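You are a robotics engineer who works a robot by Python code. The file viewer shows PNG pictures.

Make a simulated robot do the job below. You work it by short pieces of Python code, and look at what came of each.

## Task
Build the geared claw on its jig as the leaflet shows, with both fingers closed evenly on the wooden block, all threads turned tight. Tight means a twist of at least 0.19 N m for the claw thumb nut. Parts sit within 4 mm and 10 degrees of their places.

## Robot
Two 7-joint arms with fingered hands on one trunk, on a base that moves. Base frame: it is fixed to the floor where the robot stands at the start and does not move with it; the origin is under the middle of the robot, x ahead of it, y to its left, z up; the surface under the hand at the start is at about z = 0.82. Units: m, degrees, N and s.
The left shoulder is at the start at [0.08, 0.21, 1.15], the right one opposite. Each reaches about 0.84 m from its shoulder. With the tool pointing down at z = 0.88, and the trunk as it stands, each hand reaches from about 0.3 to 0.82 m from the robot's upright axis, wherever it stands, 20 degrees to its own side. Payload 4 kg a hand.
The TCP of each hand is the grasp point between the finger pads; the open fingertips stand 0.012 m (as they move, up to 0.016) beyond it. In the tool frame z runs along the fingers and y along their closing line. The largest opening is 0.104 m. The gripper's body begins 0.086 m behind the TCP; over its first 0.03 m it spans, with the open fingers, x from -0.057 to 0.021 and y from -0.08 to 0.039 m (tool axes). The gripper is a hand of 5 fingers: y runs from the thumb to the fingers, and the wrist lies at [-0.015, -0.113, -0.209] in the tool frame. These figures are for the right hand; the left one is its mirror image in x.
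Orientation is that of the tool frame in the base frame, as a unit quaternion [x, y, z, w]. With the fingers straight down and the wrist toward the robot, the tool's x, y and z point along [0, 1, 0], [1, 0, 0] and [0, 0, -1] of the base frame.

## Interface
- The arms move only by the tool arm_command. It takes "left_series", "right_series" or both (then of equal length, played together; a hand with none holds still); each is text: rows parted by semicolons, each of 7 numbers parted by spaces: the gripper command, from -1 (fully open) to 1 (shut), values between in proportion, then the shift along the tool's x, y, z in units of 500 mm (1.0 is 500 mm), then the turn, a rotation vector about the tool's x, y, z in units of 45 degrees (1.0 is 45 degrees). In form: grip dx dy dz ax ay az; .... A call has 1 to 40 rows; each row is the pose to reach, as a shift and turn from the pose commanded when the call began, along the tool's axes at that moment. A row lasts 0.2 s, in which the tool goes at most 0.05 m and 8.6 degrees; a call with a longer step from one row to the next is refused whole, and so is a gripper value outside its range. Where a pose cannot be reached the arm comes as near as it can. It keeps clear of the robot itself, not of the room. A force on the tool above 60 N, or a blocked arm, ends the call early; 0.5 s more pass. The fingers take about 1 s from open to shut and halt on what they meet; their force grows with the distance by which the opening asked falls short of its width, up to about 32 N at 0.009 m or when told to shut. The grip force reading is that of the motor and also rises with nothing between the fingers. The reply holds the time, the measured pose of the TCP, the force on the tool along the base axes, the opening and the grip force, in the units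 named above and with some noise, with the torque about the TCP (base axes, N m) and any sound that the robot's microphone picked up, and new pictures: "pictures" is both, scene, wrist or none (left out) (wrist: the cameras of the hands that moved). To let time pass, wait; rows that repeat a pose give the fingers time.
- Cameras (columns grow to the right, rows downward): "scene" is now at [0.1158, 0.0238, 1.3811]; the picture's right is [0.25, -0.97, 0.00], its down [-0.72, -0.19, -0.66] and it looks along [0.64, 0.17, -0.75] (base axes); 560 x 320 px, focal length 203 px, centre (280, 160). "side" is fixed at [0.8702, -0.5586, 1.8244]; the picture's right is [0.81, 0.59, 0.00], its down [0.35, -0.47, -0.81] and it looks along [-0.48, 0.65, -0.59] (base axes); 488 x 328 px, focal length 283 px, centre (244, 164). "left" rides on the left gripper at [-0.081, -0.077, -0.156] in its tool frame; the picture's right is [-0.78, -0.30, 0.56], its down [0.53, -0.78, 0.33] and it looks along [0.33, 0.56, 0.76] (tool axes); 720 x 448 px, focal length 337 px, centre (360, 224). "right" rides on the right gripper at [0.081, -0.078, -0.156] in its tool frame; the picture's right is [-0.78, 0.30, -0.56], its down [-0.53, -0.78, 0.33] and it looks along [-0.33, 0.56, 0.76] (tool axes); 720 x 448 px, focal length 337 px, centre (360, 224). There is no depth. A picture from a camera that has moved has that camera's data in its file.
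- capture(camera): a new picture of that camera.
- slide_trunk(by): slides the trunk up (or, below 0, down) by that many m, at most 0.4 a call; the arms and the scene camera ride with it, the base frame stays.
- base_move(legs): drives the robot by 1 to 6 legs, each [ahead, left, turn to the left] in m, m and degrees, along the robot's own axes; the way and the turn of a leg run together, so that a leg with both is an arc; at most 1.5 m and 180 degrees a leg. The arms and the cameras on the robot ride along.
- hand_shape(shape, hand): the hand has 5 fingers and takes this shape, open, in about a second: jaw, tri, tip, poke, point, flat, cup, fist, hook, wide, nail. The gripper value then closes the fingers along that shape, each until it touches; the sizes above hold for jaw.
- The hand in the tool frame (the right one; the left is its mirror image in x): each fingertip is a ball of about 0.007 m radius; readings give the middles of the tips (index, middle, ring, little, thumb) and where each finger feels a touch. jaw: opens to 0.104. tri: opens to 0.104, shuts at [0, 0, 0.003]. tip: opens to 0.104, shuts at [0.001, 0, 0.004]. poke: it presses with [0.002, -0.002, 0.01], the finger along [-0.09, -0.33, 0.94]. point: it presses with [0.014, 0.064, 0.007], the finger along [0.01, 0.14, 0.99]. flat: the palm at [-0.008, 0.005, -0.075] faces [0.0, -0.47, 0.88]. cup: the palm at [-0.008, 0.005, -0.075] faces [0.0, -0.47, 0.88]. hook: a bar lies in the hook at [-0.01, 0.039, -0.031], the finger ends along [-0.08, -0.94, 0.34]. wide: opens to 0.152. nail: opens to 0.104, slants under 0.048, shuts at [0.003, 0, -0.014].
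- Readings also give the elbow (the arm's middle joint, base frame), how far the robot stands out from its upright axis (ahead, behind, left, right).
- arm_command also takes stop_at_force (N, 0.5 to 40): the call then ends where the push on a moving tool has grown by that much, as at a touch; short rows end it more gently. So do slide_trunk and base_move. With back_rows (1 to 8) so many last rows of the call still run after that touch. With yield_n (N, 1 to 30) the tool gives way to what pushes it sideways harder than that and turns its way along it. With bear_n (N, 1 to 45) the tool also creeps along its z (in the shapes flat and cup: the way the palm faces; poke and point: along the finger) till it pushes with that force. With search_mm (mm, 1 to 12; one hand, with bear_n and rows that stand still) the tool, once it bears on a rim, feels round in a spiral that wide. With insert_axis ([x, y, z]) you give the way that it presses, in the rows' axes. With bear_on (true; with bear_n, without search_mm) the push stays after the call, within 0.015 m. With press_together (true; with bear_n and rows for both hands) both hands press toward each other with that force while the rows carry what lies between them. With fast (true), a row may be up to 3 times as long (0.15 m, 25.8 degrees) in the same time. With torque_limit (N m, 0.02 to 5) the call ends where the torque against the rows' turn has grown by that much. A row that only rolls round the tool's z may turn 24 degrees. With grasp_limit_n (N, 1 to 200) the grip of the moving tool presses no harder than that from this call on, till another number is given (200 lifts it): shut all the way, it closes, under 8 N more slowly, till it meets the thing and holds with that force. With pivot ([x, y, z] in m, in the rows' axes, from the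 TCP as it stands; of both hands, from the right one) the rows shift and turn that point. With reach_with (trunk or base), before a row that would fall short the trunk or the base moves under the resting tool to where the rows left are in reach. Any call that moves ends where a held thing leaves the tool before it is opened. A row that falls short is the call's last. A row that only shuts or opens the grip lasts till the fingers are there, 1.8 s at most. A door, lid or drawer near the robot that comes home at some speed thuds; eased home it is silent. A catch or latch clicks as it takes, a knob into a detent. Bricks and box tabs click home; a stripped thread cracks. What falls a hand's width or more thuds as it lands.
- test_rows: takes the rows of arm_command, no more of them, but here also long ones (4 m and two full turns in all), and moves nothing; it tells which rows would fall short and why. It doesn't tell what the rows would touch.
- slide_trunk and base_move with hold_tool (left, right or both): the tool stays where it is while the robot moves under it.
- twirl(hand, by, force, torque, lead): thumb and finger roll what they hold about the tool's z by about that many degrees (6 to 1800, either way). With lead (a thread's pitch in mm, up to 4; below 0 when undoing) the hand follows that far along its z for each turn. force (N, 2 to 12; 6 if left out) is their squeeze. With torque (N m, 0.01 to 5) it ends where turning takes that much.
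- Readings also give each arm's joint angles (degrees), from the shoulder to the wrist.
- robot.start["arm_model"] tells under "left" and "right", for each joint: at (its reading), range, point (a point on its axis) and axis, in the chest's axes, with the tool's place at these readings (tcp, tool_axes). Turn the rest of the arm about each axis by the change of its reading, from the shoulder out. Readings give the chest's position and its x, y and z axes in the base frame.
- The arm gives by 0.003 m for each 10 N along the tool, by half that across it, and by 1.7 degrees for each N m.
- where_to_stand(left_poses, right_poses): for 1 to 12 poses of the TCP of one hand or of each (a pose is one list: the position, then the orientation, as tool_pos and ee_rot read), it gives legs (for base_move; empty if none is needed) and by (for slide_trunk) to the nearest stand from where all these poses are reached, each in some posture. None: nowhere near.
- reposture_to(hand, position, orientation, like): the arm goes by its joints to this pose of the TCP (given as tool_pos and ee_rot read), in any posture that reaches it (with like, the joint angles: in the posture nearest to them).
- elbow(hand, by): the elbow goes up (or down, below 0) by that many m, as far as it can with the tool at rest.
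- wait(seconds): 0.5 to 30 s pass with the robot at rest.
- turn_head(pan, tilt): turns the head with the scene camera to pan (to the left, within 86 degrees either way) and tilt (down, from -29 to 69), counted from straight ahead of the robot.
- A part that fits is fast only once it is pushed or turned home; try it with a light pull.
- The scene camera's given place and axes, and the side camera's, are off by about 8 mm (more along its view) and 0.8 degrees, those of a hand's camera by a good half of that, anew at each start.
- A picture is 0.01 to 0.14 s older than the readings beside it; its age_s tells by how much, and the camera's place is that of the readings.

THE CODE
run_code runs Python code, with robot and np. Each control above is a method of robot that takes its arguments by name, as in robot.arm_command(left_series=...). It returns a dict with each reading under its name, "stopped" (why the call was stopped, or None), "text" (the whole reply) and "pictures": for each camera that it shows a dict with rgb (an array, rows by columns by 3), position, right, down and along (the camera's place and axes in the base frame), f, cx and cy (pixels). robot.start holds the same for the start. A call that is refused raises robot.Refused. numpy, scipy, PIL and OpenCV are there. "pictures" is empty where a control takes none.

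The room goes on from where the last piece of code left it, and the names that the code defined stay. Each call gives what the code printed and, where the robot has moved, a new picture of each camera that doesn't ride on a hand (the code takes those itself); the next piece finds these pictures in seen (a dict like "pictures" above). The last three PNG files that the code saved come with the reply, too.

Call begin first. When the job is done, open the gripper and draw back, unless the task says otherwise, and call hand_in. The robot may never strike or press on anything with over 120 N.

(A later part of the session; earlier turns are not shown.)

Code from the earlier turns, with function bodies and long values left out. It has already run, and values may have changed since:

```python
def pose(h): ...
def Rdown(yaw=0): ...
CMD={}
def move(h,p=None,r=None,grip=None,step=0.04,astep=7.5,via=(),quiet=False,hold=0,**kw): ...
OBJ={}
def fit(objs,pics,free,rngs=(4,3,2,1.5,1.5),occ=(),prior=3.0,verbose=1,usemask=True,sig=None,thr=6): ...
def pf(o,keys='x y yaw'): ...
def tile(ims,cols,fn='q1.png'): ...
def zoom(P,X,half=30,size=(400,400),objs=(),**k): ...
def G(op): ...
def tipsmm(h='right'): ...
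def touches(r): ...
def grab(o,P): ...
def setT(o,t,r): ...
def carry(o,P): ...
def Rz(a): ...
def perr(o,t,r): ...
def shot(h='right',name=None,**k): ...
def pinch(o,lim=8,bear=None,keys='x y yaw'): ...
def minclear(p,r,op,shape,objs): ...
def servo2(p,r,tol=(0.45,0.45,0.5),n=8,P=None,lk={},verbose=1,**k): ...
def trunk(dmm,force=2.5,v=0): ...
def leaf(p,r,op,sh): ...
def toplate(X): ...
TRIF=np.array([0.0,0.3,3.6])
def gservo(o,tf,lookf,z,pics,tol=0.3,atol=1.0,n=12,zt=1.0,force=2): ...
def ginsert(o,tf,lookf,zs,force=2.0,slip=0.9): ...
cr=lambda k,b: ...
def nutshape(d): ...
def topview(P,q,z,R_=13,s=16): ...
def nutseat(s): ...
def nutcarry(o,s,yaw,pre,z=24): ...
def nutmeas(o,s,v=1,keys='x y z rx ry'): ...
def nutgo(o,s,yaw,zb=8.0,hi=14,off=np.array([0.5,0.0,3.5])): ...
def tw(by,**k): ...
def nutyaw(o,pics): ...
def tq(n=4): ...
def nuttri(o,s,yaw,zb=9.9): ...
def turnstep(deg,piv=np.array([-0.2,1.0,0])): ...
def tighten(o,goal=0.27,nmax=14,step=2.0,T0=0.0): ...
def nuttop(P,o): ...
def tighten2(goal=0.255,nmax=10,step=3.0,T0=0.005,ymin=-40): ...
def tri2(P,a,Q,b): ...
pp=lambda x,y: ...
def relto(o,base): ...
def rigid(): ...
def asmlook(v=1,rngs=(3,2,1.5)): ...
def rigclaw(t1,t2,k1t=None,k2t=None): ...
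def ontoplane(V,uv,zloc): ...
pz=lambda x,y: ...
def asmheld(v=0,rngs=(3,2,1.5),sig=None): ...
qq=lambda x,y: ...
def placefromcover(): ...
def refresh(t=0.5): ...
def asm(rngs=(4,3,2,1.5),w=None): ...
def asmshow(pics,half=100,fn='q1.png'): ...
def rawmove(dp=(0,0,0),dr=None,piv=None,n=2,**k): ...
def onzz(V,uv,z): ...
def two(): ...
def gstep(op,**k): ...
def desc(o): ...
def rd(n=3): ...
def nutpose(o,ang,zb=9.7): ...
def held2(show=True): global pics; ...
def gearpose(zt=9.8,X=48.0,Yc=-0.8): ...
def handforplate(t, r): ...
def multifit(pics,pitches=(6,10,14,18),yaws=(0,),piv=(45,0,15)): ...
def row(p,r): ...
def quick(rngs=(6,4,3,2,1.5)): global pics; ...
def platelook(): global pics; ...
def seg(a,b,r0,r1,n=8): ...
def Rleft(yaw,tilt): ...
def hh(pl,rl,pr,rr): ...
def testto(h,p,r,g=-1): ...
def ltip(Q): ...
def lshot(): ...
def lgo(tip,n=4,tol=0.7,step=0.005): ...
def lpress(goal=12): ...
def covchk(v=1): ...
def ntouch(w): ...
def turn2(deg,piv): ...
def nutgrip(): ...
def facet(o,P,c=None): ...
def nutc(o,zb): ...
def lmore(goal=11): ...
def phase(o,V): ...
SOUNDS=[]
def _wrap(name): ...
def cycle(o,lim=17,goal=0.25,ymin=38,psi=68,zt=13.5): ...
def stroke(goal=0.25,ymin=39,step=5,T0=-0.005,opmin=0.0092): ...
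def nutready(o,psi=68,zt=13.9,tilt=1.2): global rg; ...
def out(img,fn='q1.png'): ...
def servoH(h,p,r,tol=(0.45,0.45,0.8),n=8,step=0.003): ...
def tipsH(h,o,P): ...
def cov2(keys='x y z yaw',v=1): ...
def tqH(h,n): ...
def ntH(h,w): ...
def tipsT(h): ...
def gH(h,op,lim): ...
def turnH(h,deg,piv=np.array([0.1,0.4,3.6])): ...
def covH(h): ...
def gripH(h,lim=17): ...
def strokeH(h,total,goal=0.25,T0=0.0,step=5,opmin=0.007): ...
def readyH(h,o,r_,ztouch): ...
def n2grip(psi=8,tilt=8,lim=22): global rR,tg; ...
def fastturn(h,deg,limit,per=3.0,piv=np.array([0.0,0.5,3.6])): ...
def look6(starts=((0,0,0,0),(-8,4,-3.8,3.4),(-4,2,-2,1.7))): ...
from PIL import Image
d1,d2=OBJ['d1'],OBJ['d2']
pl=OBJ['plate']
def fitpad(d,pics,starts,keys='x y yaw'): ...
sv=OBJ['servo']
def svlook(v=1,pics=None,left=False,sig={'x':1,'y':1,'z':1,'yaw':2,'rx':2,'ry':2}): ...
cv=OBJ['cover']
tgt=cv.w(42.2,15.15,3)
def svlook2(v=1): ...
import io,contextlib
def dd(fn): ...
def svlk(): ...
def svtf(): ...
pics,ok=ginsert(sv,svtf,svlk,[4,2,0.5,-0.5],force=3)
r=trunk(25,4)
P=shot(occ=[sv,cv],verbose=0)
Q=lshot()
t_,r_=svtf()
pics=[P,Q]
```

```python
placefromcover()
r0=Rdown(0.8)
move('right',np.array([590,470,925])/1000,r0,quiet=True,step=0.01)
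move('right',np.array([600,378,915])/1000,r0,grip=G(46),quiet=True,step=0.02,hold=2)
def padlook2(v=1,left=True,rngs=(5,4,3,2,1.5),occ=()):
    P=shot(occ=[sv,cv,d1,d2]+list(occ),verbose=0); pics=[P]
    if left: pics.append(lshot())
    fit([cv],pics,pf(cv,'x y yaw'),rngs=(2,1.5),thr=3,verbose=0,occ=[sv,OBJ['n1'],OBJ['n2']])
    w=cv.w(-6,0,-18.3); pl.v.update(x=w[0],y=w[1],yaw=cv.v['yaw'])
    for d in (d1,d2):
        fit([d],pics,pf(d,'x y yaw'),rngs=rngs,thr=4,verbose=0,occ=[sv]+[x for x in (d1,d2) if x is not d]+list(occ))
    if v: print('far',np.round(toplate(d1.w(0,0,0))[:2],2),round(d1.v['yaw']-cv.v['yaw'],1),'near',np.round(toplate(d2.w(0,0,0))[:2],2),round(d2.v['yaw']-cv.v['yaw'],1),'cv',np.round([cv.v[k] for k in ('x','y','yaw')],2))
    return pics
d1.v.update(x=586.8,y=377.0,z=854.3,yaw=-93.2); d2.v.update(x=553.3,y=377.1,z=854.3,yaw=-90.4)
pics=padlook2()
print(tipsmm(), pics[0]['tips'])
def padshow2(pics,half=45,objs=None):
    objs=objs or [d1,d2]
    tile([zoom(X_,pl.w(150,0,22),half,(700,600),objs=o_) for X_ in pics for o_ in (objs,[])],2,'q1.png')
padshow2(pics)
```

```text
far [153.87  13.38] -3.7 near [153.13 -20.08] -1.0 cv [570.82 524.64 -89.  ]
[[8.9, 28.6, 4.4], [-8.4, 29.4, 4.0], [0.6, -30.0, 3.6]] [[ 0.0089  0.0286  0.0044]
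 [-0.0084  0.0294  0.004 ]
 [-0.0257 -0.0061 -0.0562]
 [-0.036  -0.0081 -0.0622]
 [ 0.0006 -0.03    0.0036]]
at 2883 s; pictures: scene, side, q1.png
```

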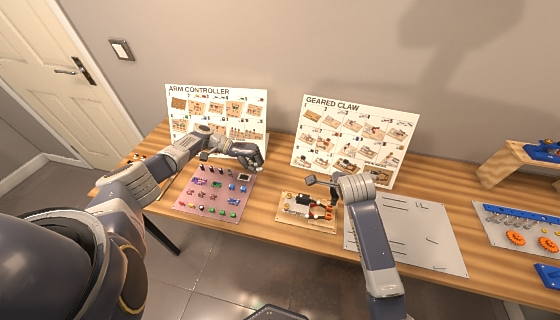

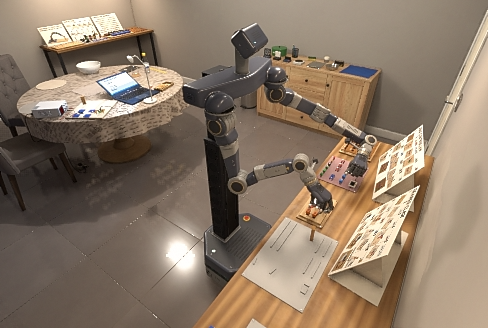

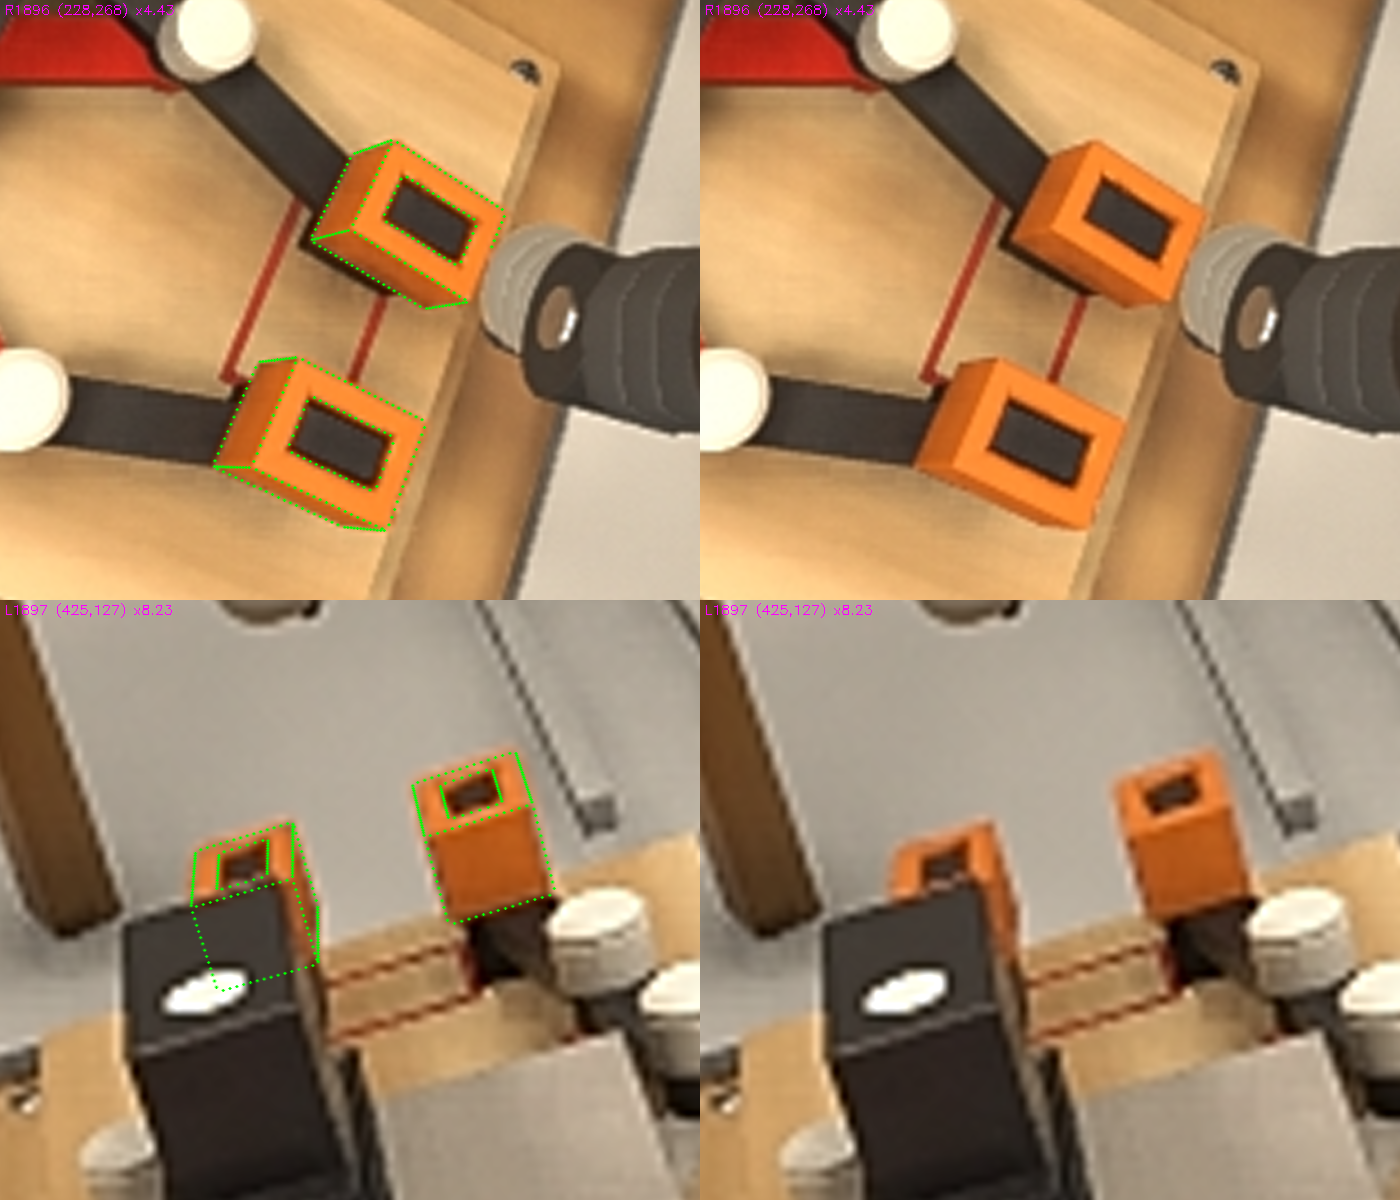

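```python
thumb=np.array([0.6,-30,3.6])
mid=(d1.w(0,0,0)+d2.w(0,0,0))/2
tp=np.array([mid[0]+0.7,mid[1],864.0])
pg=tp-r0.apply(thumb)
print(mid,pg)
try: print(minclear(pg,r0,46,'tri',[sv,cv,OBJ['block'],OBJ['c1'],OBJ['c2'],OBJ['c3'],OBJ['c4'],d1,d2]))
except Exception as e: print(e)
move('right',(pg+[0,0,20])/1000,r0,quiet=True,step=0.01)
P=servo2(pg+[0,0,17],r0,tol=(0.5,0.8,1.5),lk=dict(occ=[sv,cv,d1,d2]),step=0.003)
P=shot(occ=[sv,cv,d1,d2],verbose=0)
r=trunk(pg[2]-P['vp'][2]*1000,2.5,1)
pics=padlook2(); print(pics[0]['vp']*1000-pg, touches(robot.wait(seconds=0.5)))
padshow2(pics)
```

```text
[570.0333 377.1046 854.3   ] [600.7388 376.9235 867.6   ]
(np.float64(-1.1), 'd2:thumb')
servo2 2 err [-0.02 -0.55  0.54] [-0.31 -0.44 -0.27] F [0.2, 0.3, -0.2]
[] F [-1.1, 0.2, -0.2]
far [153.94  14.02] -3.1 near [152.99 -19.97] -0.7 cv [570.77 524.57 -89.05]
[ 0.9804 -0.3217 -0.0554] []
at 2887 s; pictures: scene, side, q1.png
```

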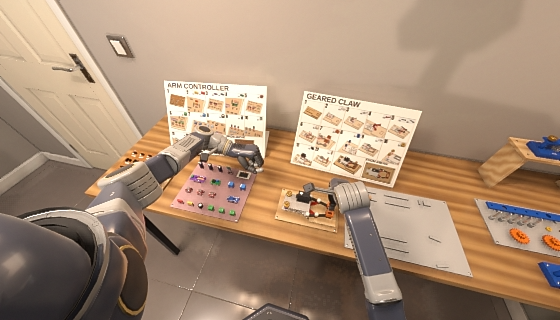

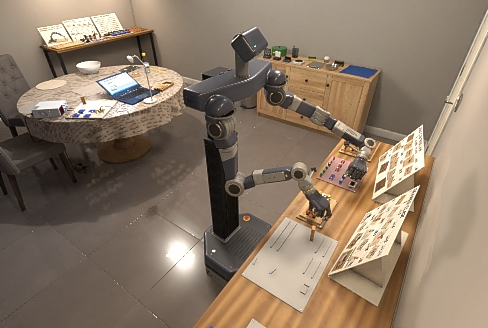

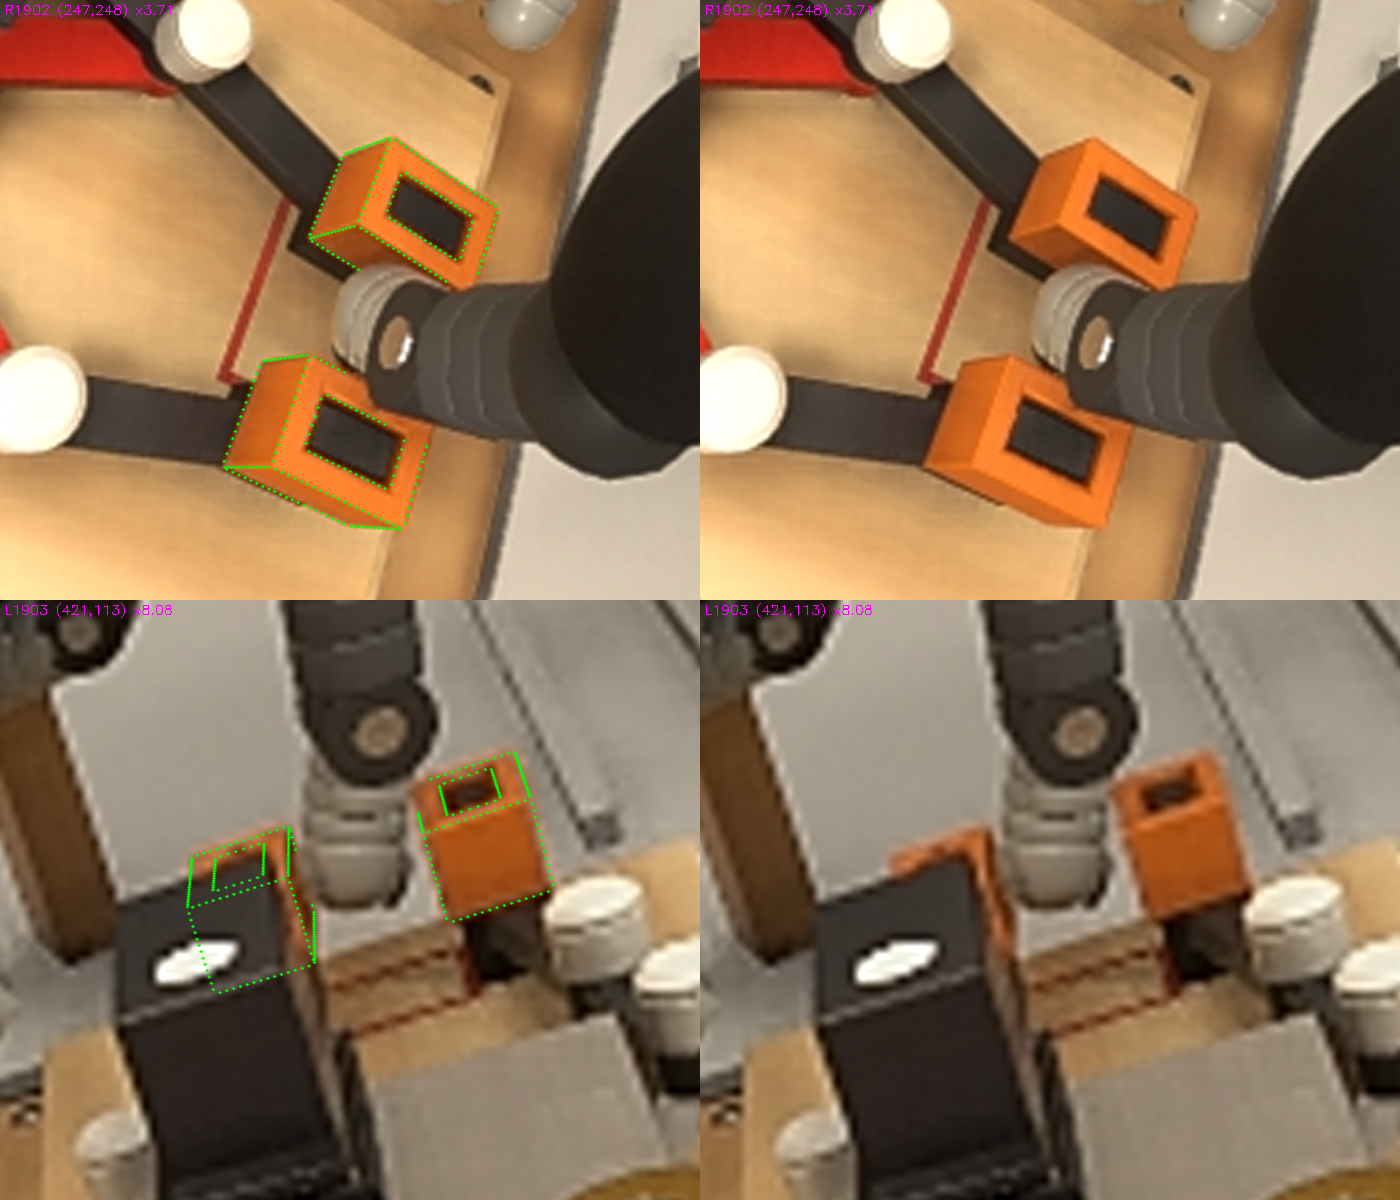

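```python
def nudge(dp,force=4,step=0.001):
    cp,cr_=CMD['right']
    r=move('right',cp+np.array(dp)/1000,cr_,step=step,quiet=True,hold=2,stop_at_force=force)
    print(r.get('stopped'),'F',r['right_force'],touches(r))
    return r
for i in range(3):
    r=nudge([3,0,0])
    w=d1.w(0,2.5,0); d1.v.update(x=w[0],y=w[1])
    pics=padlook2()
    if r.get('stopped'): break
padshow2(pics)
```

```text
None F [-0.7, -1.0, -0.1] []
far [154.19  16.25] -1.4 near [152.95 -19.97] -0.7 cv [570.74 524.56 -89.05]
None F [-0.6, -0.4, -0.5] []
far [154.68  19.21] 0.8 near [152.97 -20.02] -0.8 cv [570.74 524.57 -89.03]
None F [0.1, 0.0, -0.3] []
far [154.42  21.75] 2.7 near [153.01 -20.07] -1.1 cv [570.74 524.59 -88.99]
at 2891 s; pictures: scene, side, q1.png
```

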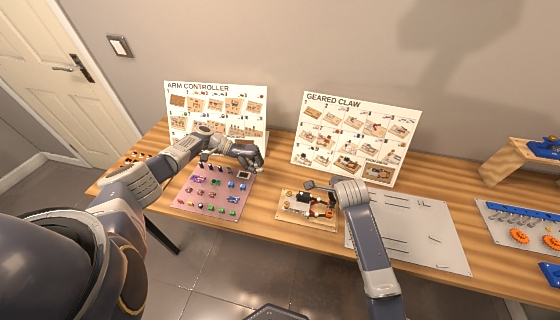

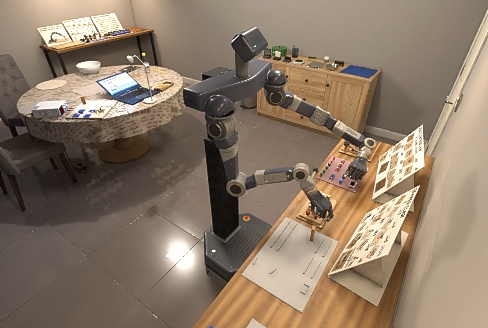

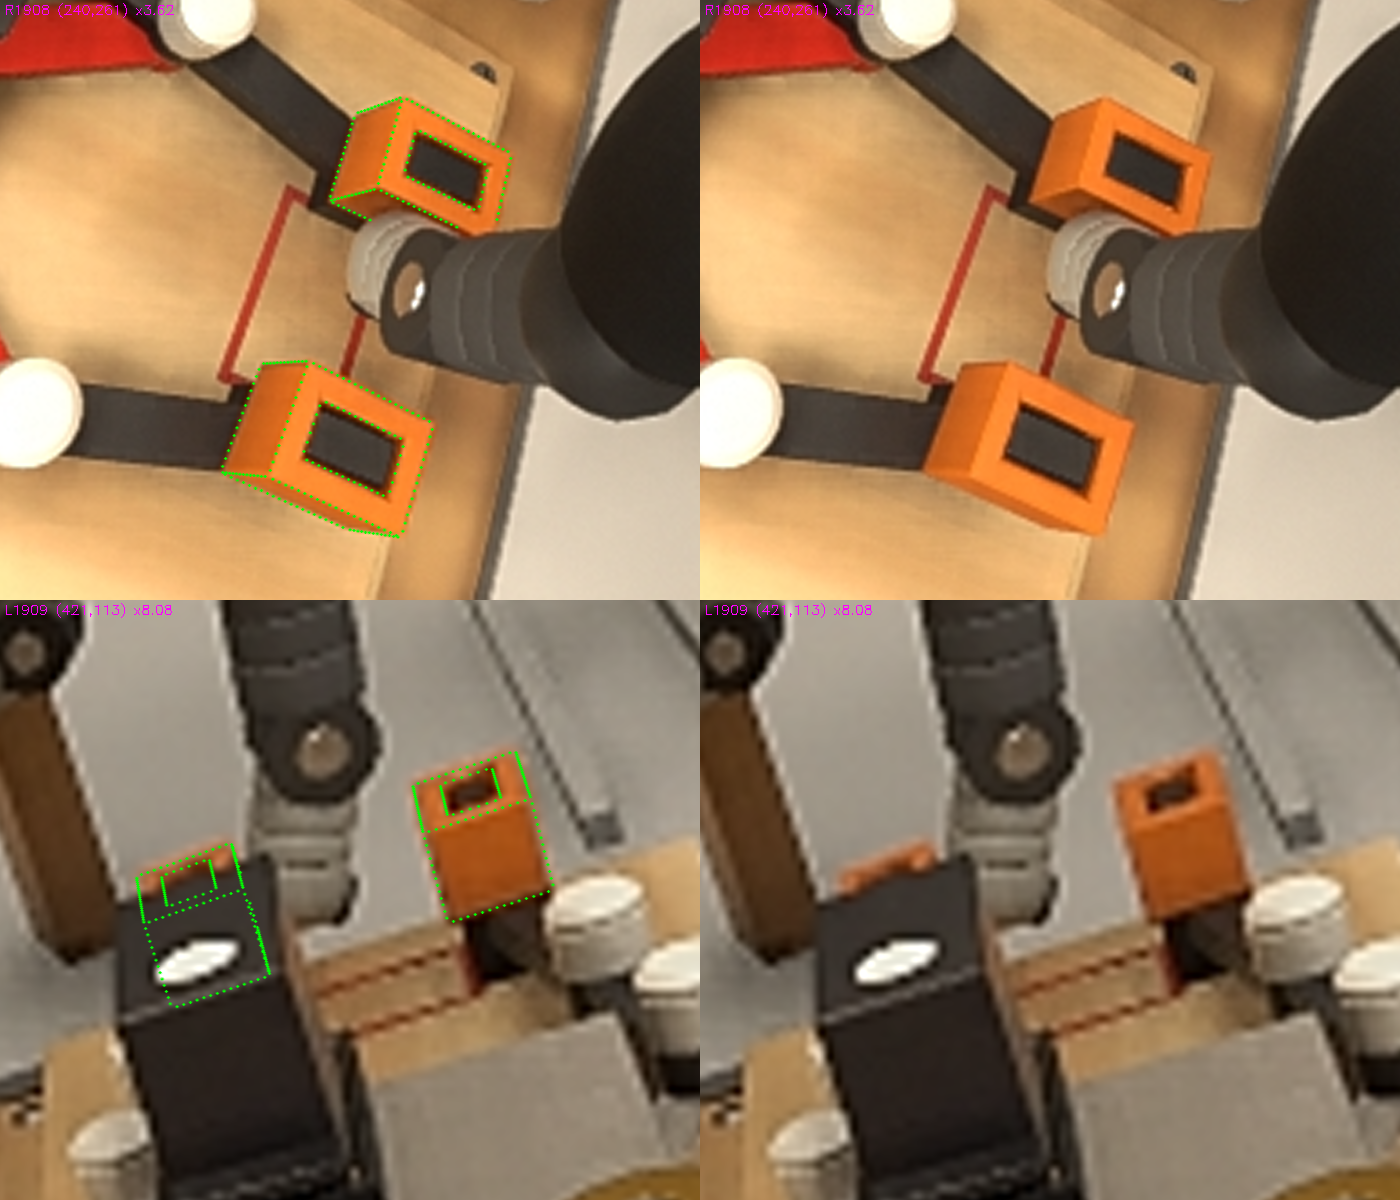

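```python
r=nudge([1.5,0,0]); pics=padlook2()
P=pics[0]; tb=P['vp']*1000+P['vr'].apply(P['tips'][4]*1000); print('thumb',tb,'near face',d2.w(0,7.5,0))
dx=(d2.w(0,7.5,0)[0]+8.5)-tb[0]
r=nudge([dx,0,0],step=0.002); pics=padlook2()
for i in range(3):
    if toplate(d2.w(0,0,0))[1]<-21.2: break
    r=nudge([-1.5,0,0]); pics=padlook2()
    if r.get('stopped'): break
padshow2(pics)
```

```text
None F [-0.2, -0.2, 0.0] []
far [153.96  22.59] 2.9 near [153.03 -20.11] -1.1 cv [570.74 524.61 -88.98]
thumb [580.2646 377.2993 864.508 ] near face [560.7611 377.232  854.3   ]
None F [-0.3, 0.4, 0.3] []
far [153.7   21.98] 2.4 near [153.08 -21.52] -1.7 cv [570.72 524.55 -89.04]
at 2894 s; pictures: scene, side, q1.png
```

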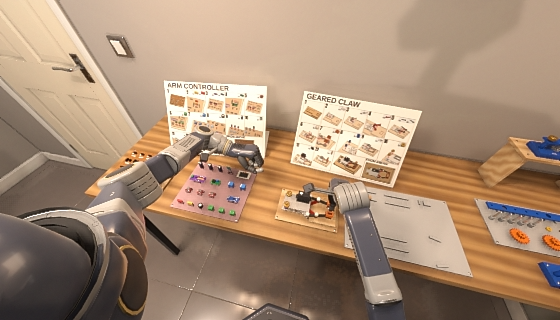

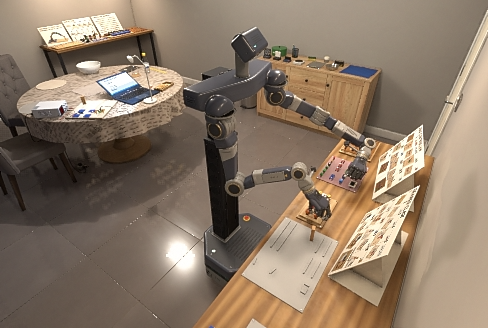

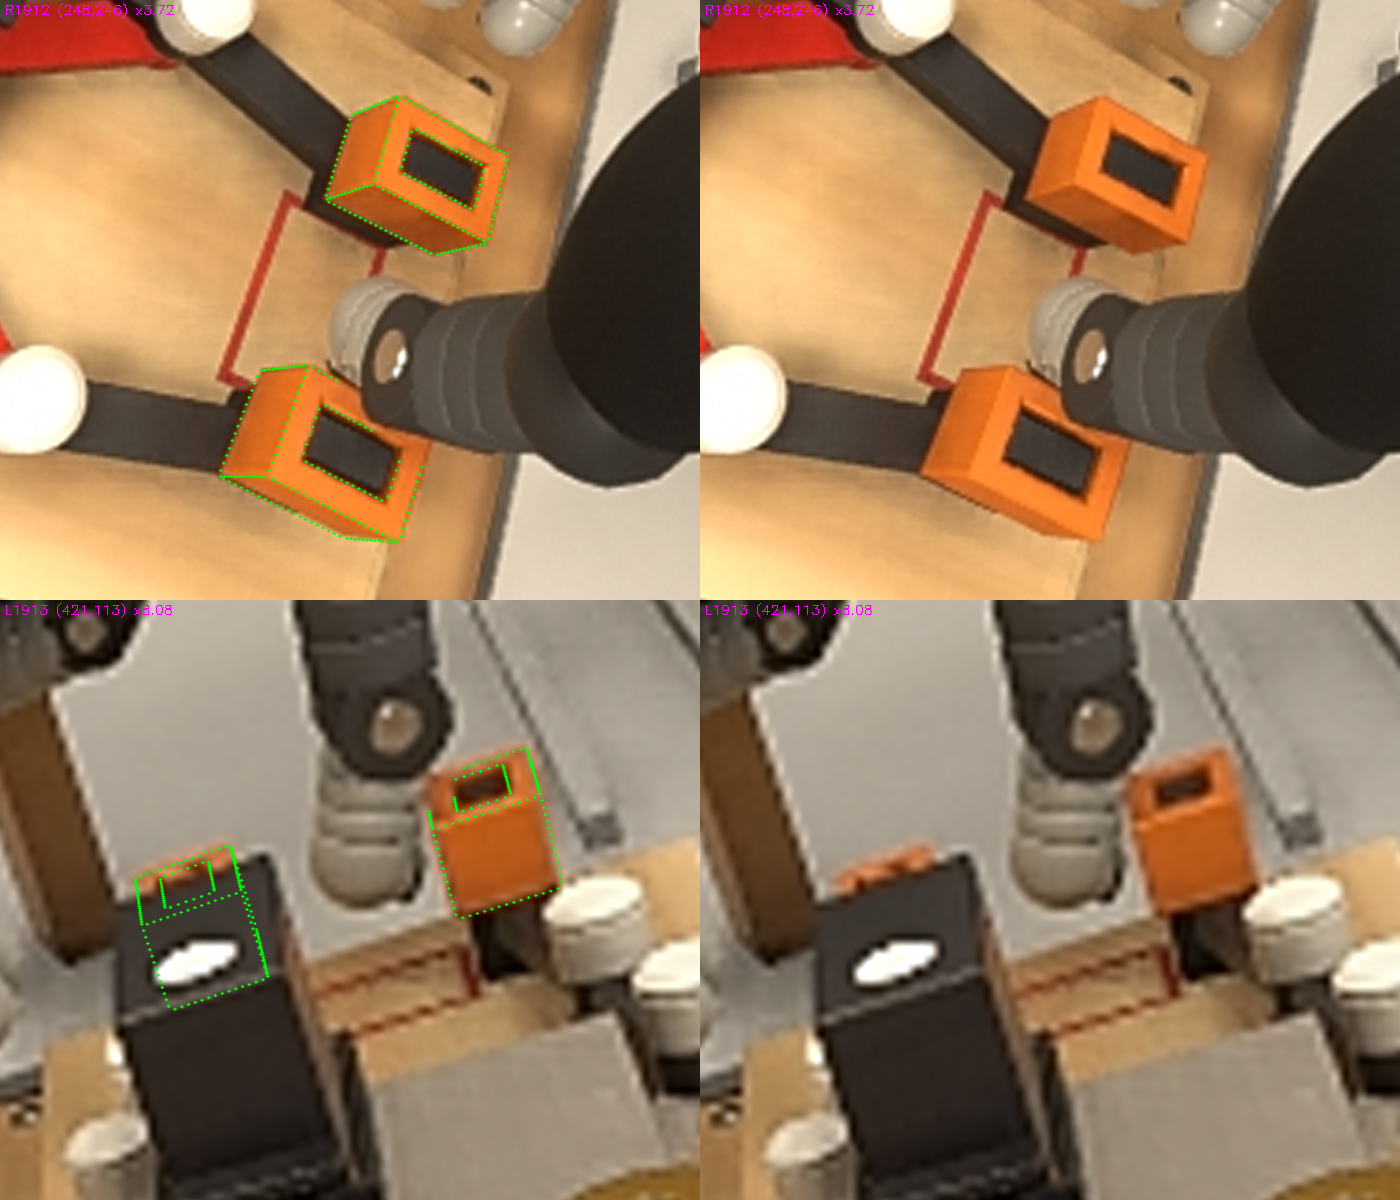

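```python
r=nudge([3,0,0])
r=trunk(25,3,1)
move('right',np.array([605,380,935])/1000,r0,quiet=True,step=0.01)
pics=padlook2()
bl=OBJ['block']; print(bl.v)
move('right',np.array([625,290,950])/1000,Rdown(10),quiet=True,step=0.02)
P=shot(occ=[bl,sv,cv]); Q=lshot()
fit([bl],[P,Q,pics[0]],pf(bl,'x y yaw'),rngs=(4,3,2,1.5),thr=4,verbose=1)
Image.fromarray(P['rgb']).resize((1440,896),Image.LANCZOS).save('q2.png')
tile([zoom(X_,bl.w(0,0,37),55,(700,600),objs=o_) for X_ in (P,Q) for o_ in ([bl],[])],2,'q1.png')
```

```text
None F [-1.0, -0.2, 0.3] []
[] F [-0.6, -0.5, 0.0]
far [153.86  21.71] 1.9 near [153.17 -21.12] -2.1 cv [570.84 524.67 -89.  ]
{'x': np.float64(628.4492870683879), 'y': np.float64(264.8375564769521), 'z': np.float64(825.2968277481638), 'yaw': -71.18536423320259, 'rx': 0, 'ry': 0}
loc R1916: edges 1419 (0.09) pts 1079 (0.13) tool=[626.2  290.54 949.04] sd=[0.04 0.04 0.08] | -meas [ 0.2 -0.4 -0.7] [0.11 0.   0.04] | -cmd [ 1.2  0.5 -1. ] [ 0.02  0.08 -0.15]
n=504 med=0.14 | block.x=628.38(0.07) block.y=264.87(0.10) block.yaw=-71.48(0.30)
at 2900 s; pictures: scene, side, q2.png, q1.png
```

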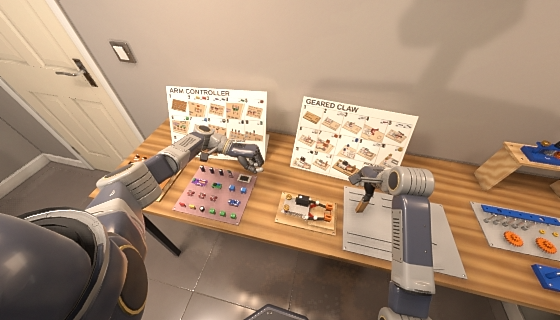

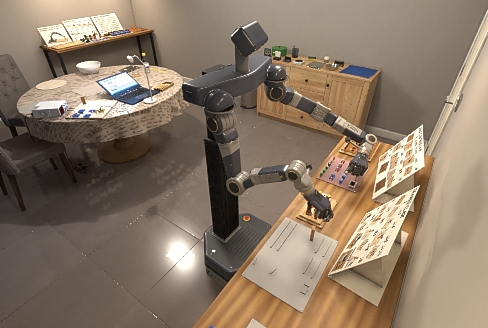

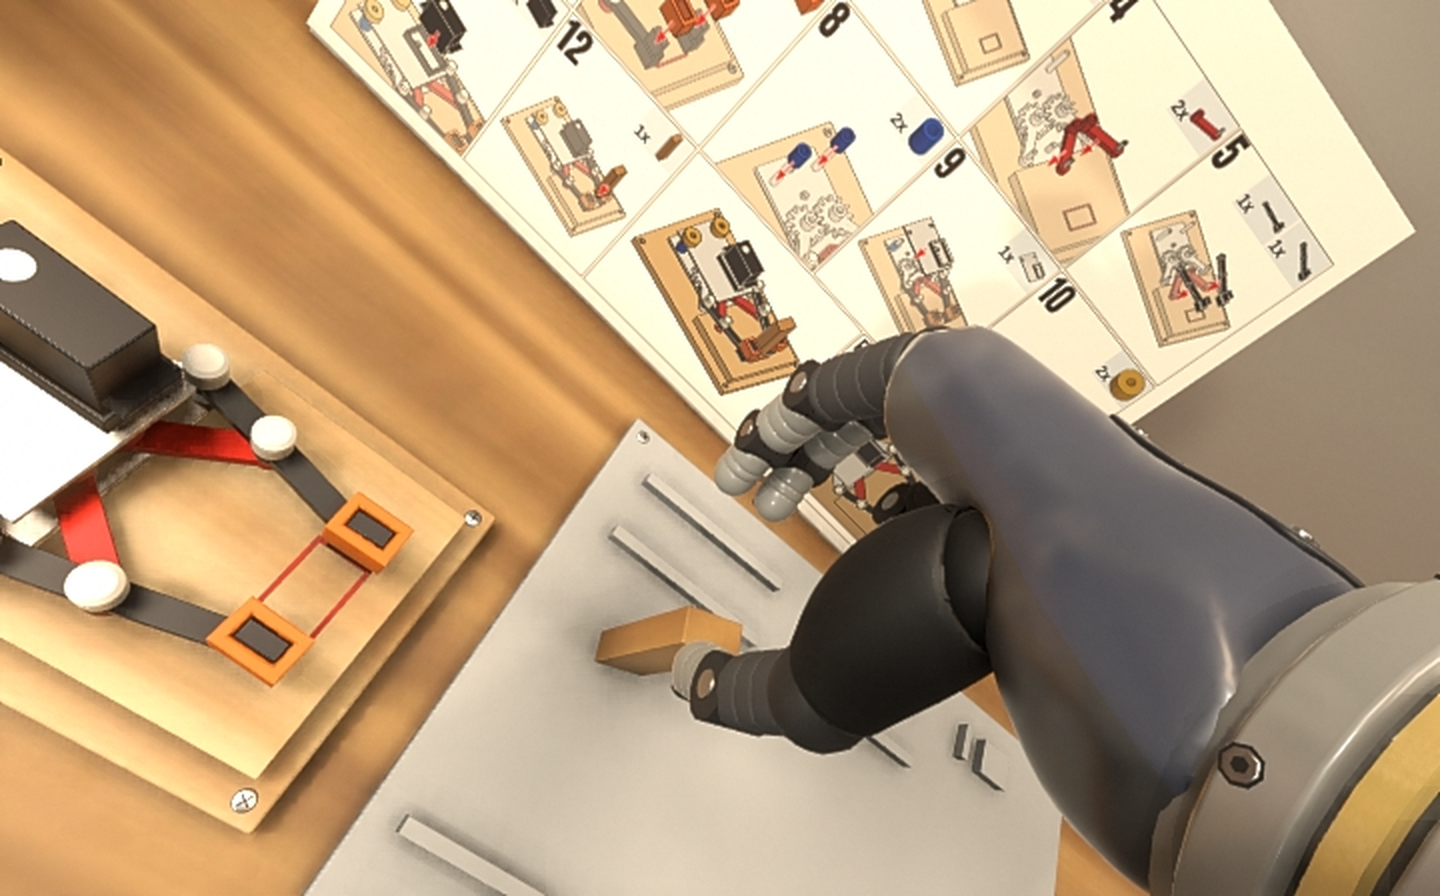

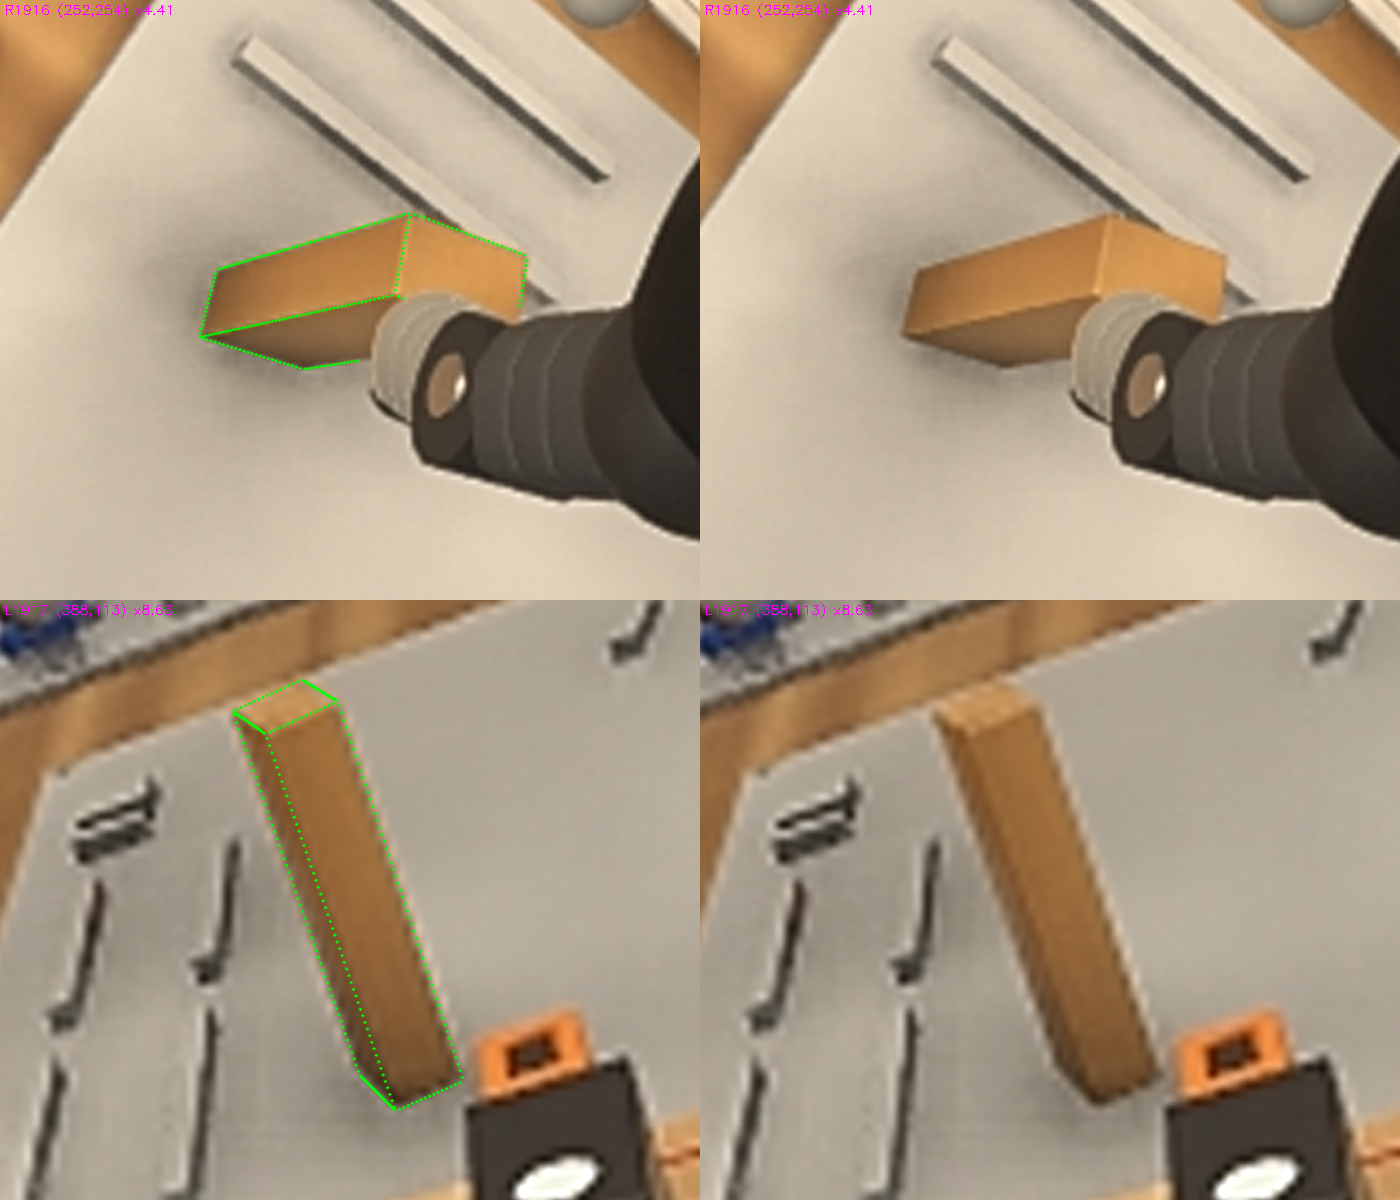

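```python
rg=Rdown(bl.v['yaw']+90)
pg=bl.w(0,0,64)-rg.apply(TRIF)
print(pg,leaf(pg,rg,28,'tri'))
tb=pl.w(153.2,0.4,4.0); print(tb, OBJ['jig'].w(152.65,0,12.6))
for z in (945,909): print(testto('right',np.array([tb[0],tb[1],z]),Rdown(91)), leaf(np.array([tb[0],tb[1],z]),Rdown(91),28,'tri'))
move('right',(pg+[0,0,32])/1000,rg,grip=G(28),quiet=True,step=0.01,hold=2)
P=servo2(pg+[0,0,24],rg,tol=(0.5,0.5,1.5),lk=dict(occ=[bl,sv,cv]),step=0.003)
P=shot(occ=[bl,sv,cv],verbose=0)
fit([bl],[P],pf(bl,'x y yaw'),rngs=(3,2,1.5),thr=4,verbose=1)
print(P['vp']*1000-pg)
tile([zoom(P,bl.w(0,0,50),50,(700,600),objs=o_) for o_ in ([bl],[])],2,'q1.png')
```

```text
[628.0944 264.7737 892.8968] 115.7
[573.8155 377.4957 841.5   ] [574.6622 378.188  841.4862]
every row is in reach
right fingertips at the last pose, as now bent (base frame): [[0.565, 0.408, 0.941], [0.582, 0.409, 0.941], [0.599, 0.372, 1.001], [0.61, 0.371, 1.007], [0.575, 0.347, 0.942]] 204.9
every row is in reach
right fingertips at the last pose, as now bent (base frame): [[0.565, 0.408, 0.905], [0.582, 0.409, 0.905], [0.599, 0.372, 0.965], [0.61, 0.371, 0.971], [0.575, 0.347, 0.906]] 186.8
servo2 3 err [-0.02 -0.22 -0.59] [0.34 0.01 0.02] F [0.7, 0.6, -0.8]
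n=265 med=0.12 | block.x=628.53(0.07) block.y=264.82(0.07) block.yaw=-71.32(0.31)
[-0.0177 -0.2231 23.4159]
at 2904 s; pictures: scene, side, q1.png
```

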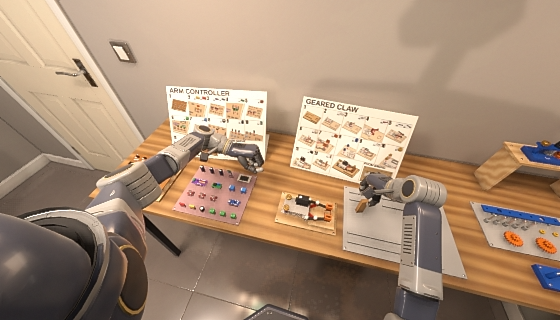

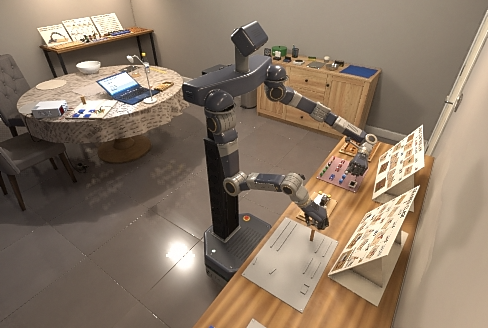

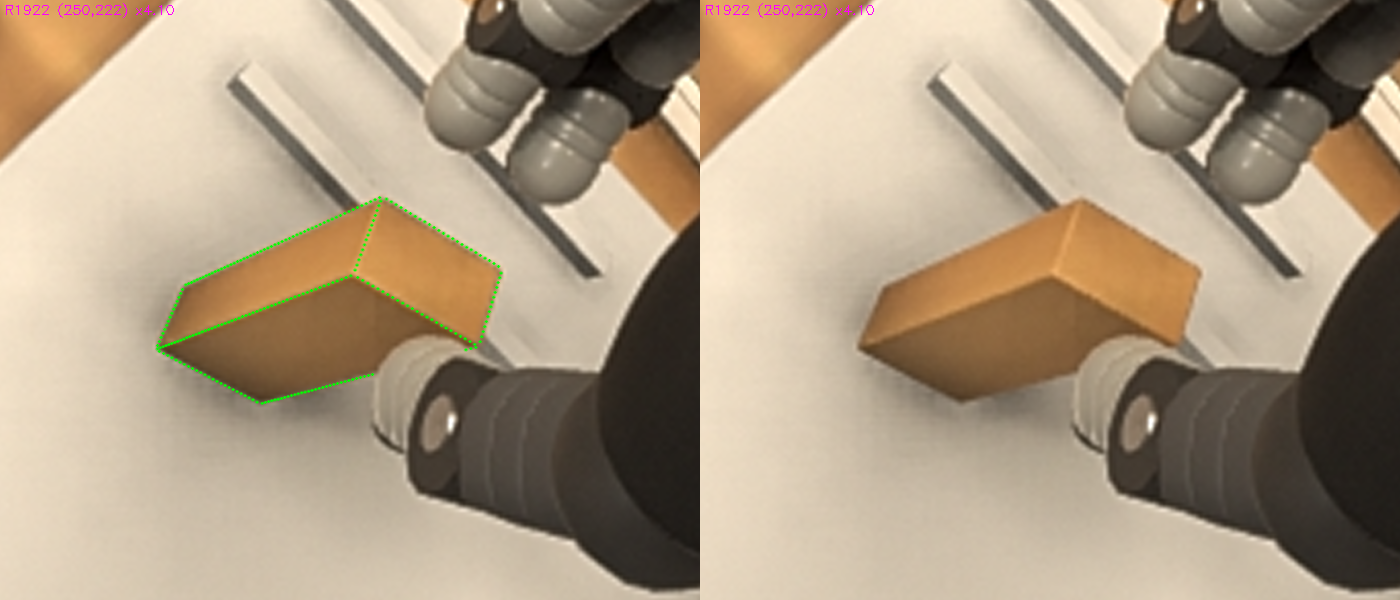

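```python
r=trunk(pg[2]-P['vp'][2]*1000,2.5,1)
P=shot(occ=[bl,sv,cv],verbose=0); print(P['vp']*1000-pg,pose('left')[0])
r=move('right',grip=G(18),hold=2,quiet=True,grasp_limit_n=4)
print(touches(r),r['right_opening'],tipsmm())
P=pinch(bl,lim=4,keys='x y z yaw rx ry')
def bllk(left=True,v=1):
    P=shot(occ=[bl,sv,cv],verbose=0)
    carry(bl,P); pics=[P]
    if left: pics.append(lshot())
    fit([bl],pics,pf(bl,'x y z yaw rx ry'),rngs=(4,3,2,1.5),thr=3,verbose=0,occ=[sv,d1,d2])
    with contextlib.redirect_stdout(io.StringIO()): grab(bl,P)
    if v: print({a:round(float(b),2) for a,b in bl.v.items()},'hand',np.round(bl.held[0],2))
    return pics
pics=bllk()
tile([zoom(X_,bl.w(0,0,40),55,(700,600),objs=o_) for X_ in pics for o_ in ([bl],[])],2,'q1.png')
```

```text
[] F [-0.4, -0.1, 0.2]
[ 0.1446 -0.1734  1.4998] [0.6319 0.644  0.9035]
[] 0.019 [[9.1, 16.1, 4.5], [-8.6, 16.5, 3.6], [0.3, -15.6, 3.4]]
R t=2908 p=[0.6275 0.2651 0.8934] yaw=18.4 z=[ 0.001  0.004 -1.   ] F=[-0.7, 0.1, 0.1] T=[-0.04, 0.0, 0.0] op=0.0088 gf=4.3
[[9.7, 11.3, 3.9], [-8.6, 12.3, 4.2], [0.1, -14.1, 2.9]] ['right_touch: [[0.0094, 0.0056, 0.0036], [-0.0089, 0.0058, 0.0039], -, -, [-0.0005, -0.0079, 0.0038]]']
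loc R1924: edges 1056 (0.14) pts 803 (0.14) tool=[628.02 264.57 894.22] sd=[0.03 0.03 0.08] | -meas [ 0.5 -0.5  0.8] [0.07 0.03 0.14] | -cmd [ 0.2 -0.1  0.8] [ 0.17 -0.25  0.04]
n=234 med=0.10 | block.x=627.74(0.34) block.y=264.18(0.19) block.z=824.46(0.74) block.yaw=-72.01(0.34) block.rx=0.14(0.15) block.ry=0.57(0.20)
in hand [-0.65 -0.53 69.75] x-axis angle -179.45 tilt [-0.01  0.61]
{'x': 627.2, 'y': 264.38, 'z': 825.51, 'yaw': -71.92, 'rx': -0.02, 'ry': 0.44} hand [-0.28 -0.95 68.75]
at 2908 s; pictures: scene, side, q1.png
```

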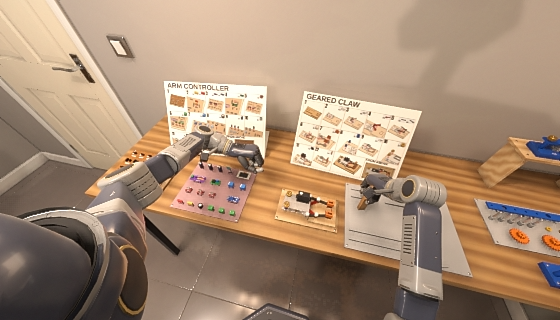

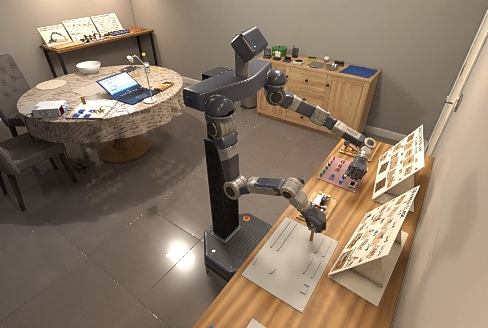

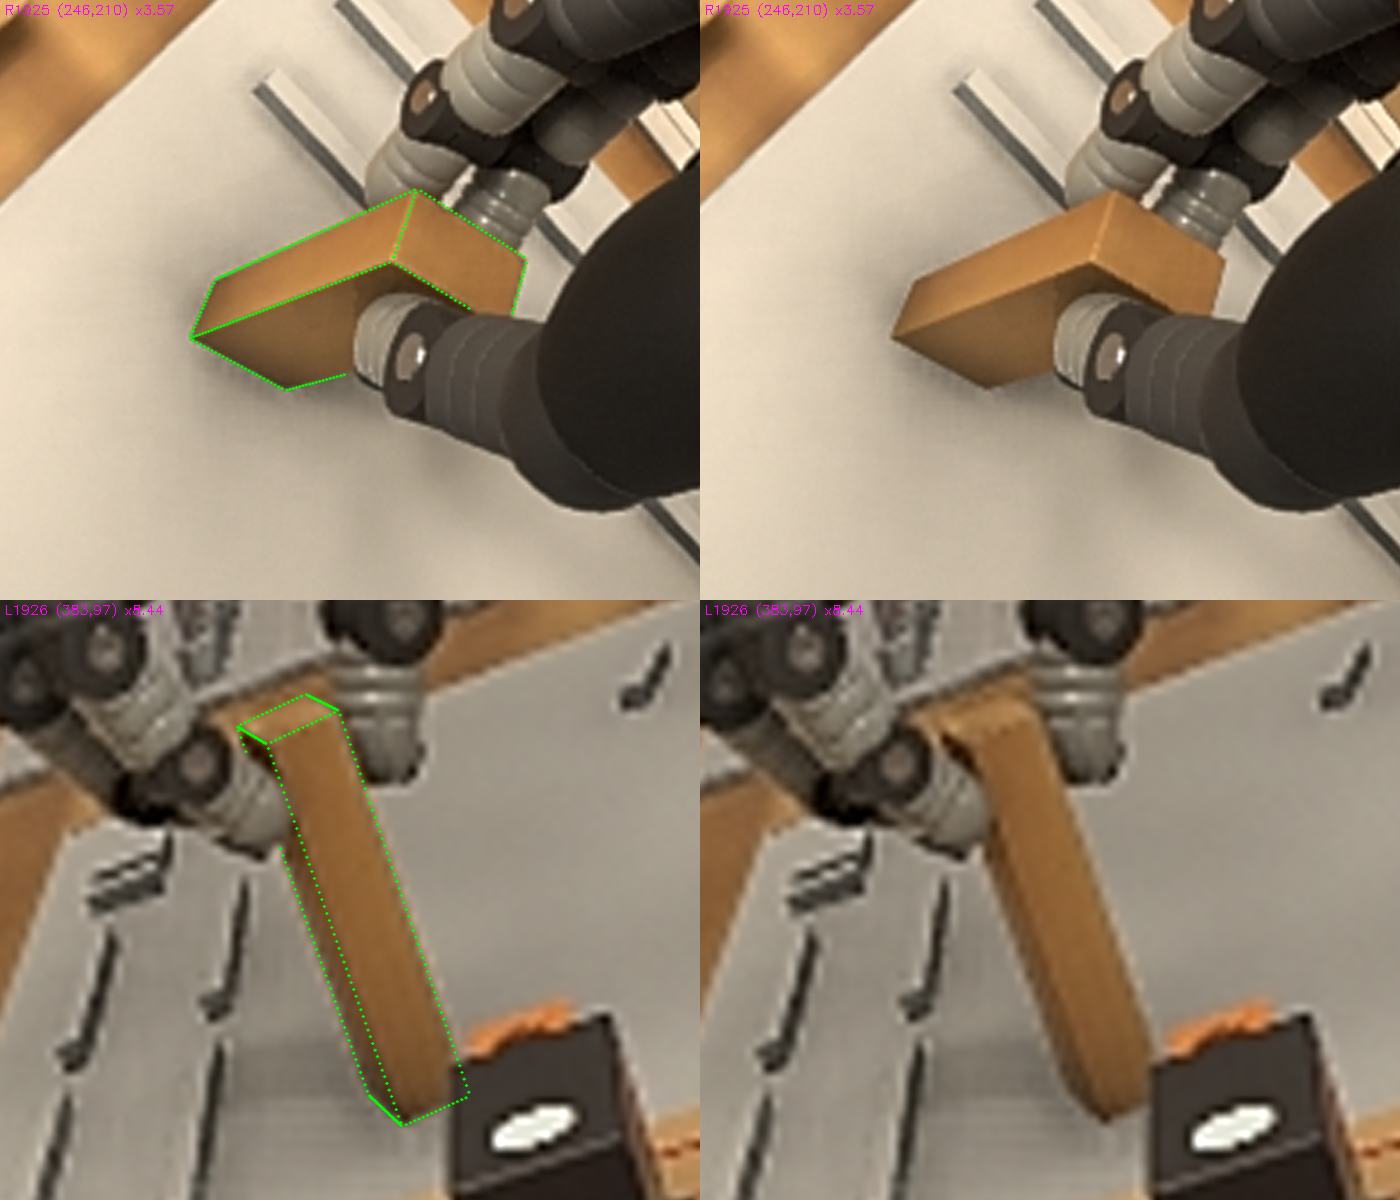

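```python
r=trunk(6,4); pics=bllk()
robot.wait(seconds=1.5); pics=bllk()
robot.wait(seconds=1.5); pics=bllk()
print(tipsmm())
tile([zoom(X_,bl.w(0,0,40),55,(700,600),objs=o_) for X_ in pics for o_ in ([bl],[])],2,'q1.png')
```

```text
{'x': 627.71, 'y': 265.23, 'z': 830.13, 'yaw': -71.85, 'rx': 1.17, 'ry': 0.26} hand [ 0.79 -0.26 68.86]
{'x': 627.81, 'y': 265.26, 'z': 830.33, 'yaw': -71.86, 'rx': 1.17, 'ry': 0.24} hand [ 0.8  -0.26 68.89]
{'x': 627.82, 'y': 265.23, 'z': 830.35, 'yaw': -71.83, 'rx': 1.15, 'ry': 0.24} hand [ 0.79 -0.25 68.9 ]
[[9.7, 11.3, 3.9], [-8.6, 12.3, 4.2], [0.1, -14.1, 2.9]]
at 2912 s; pictures: scene, side, q1.png
```

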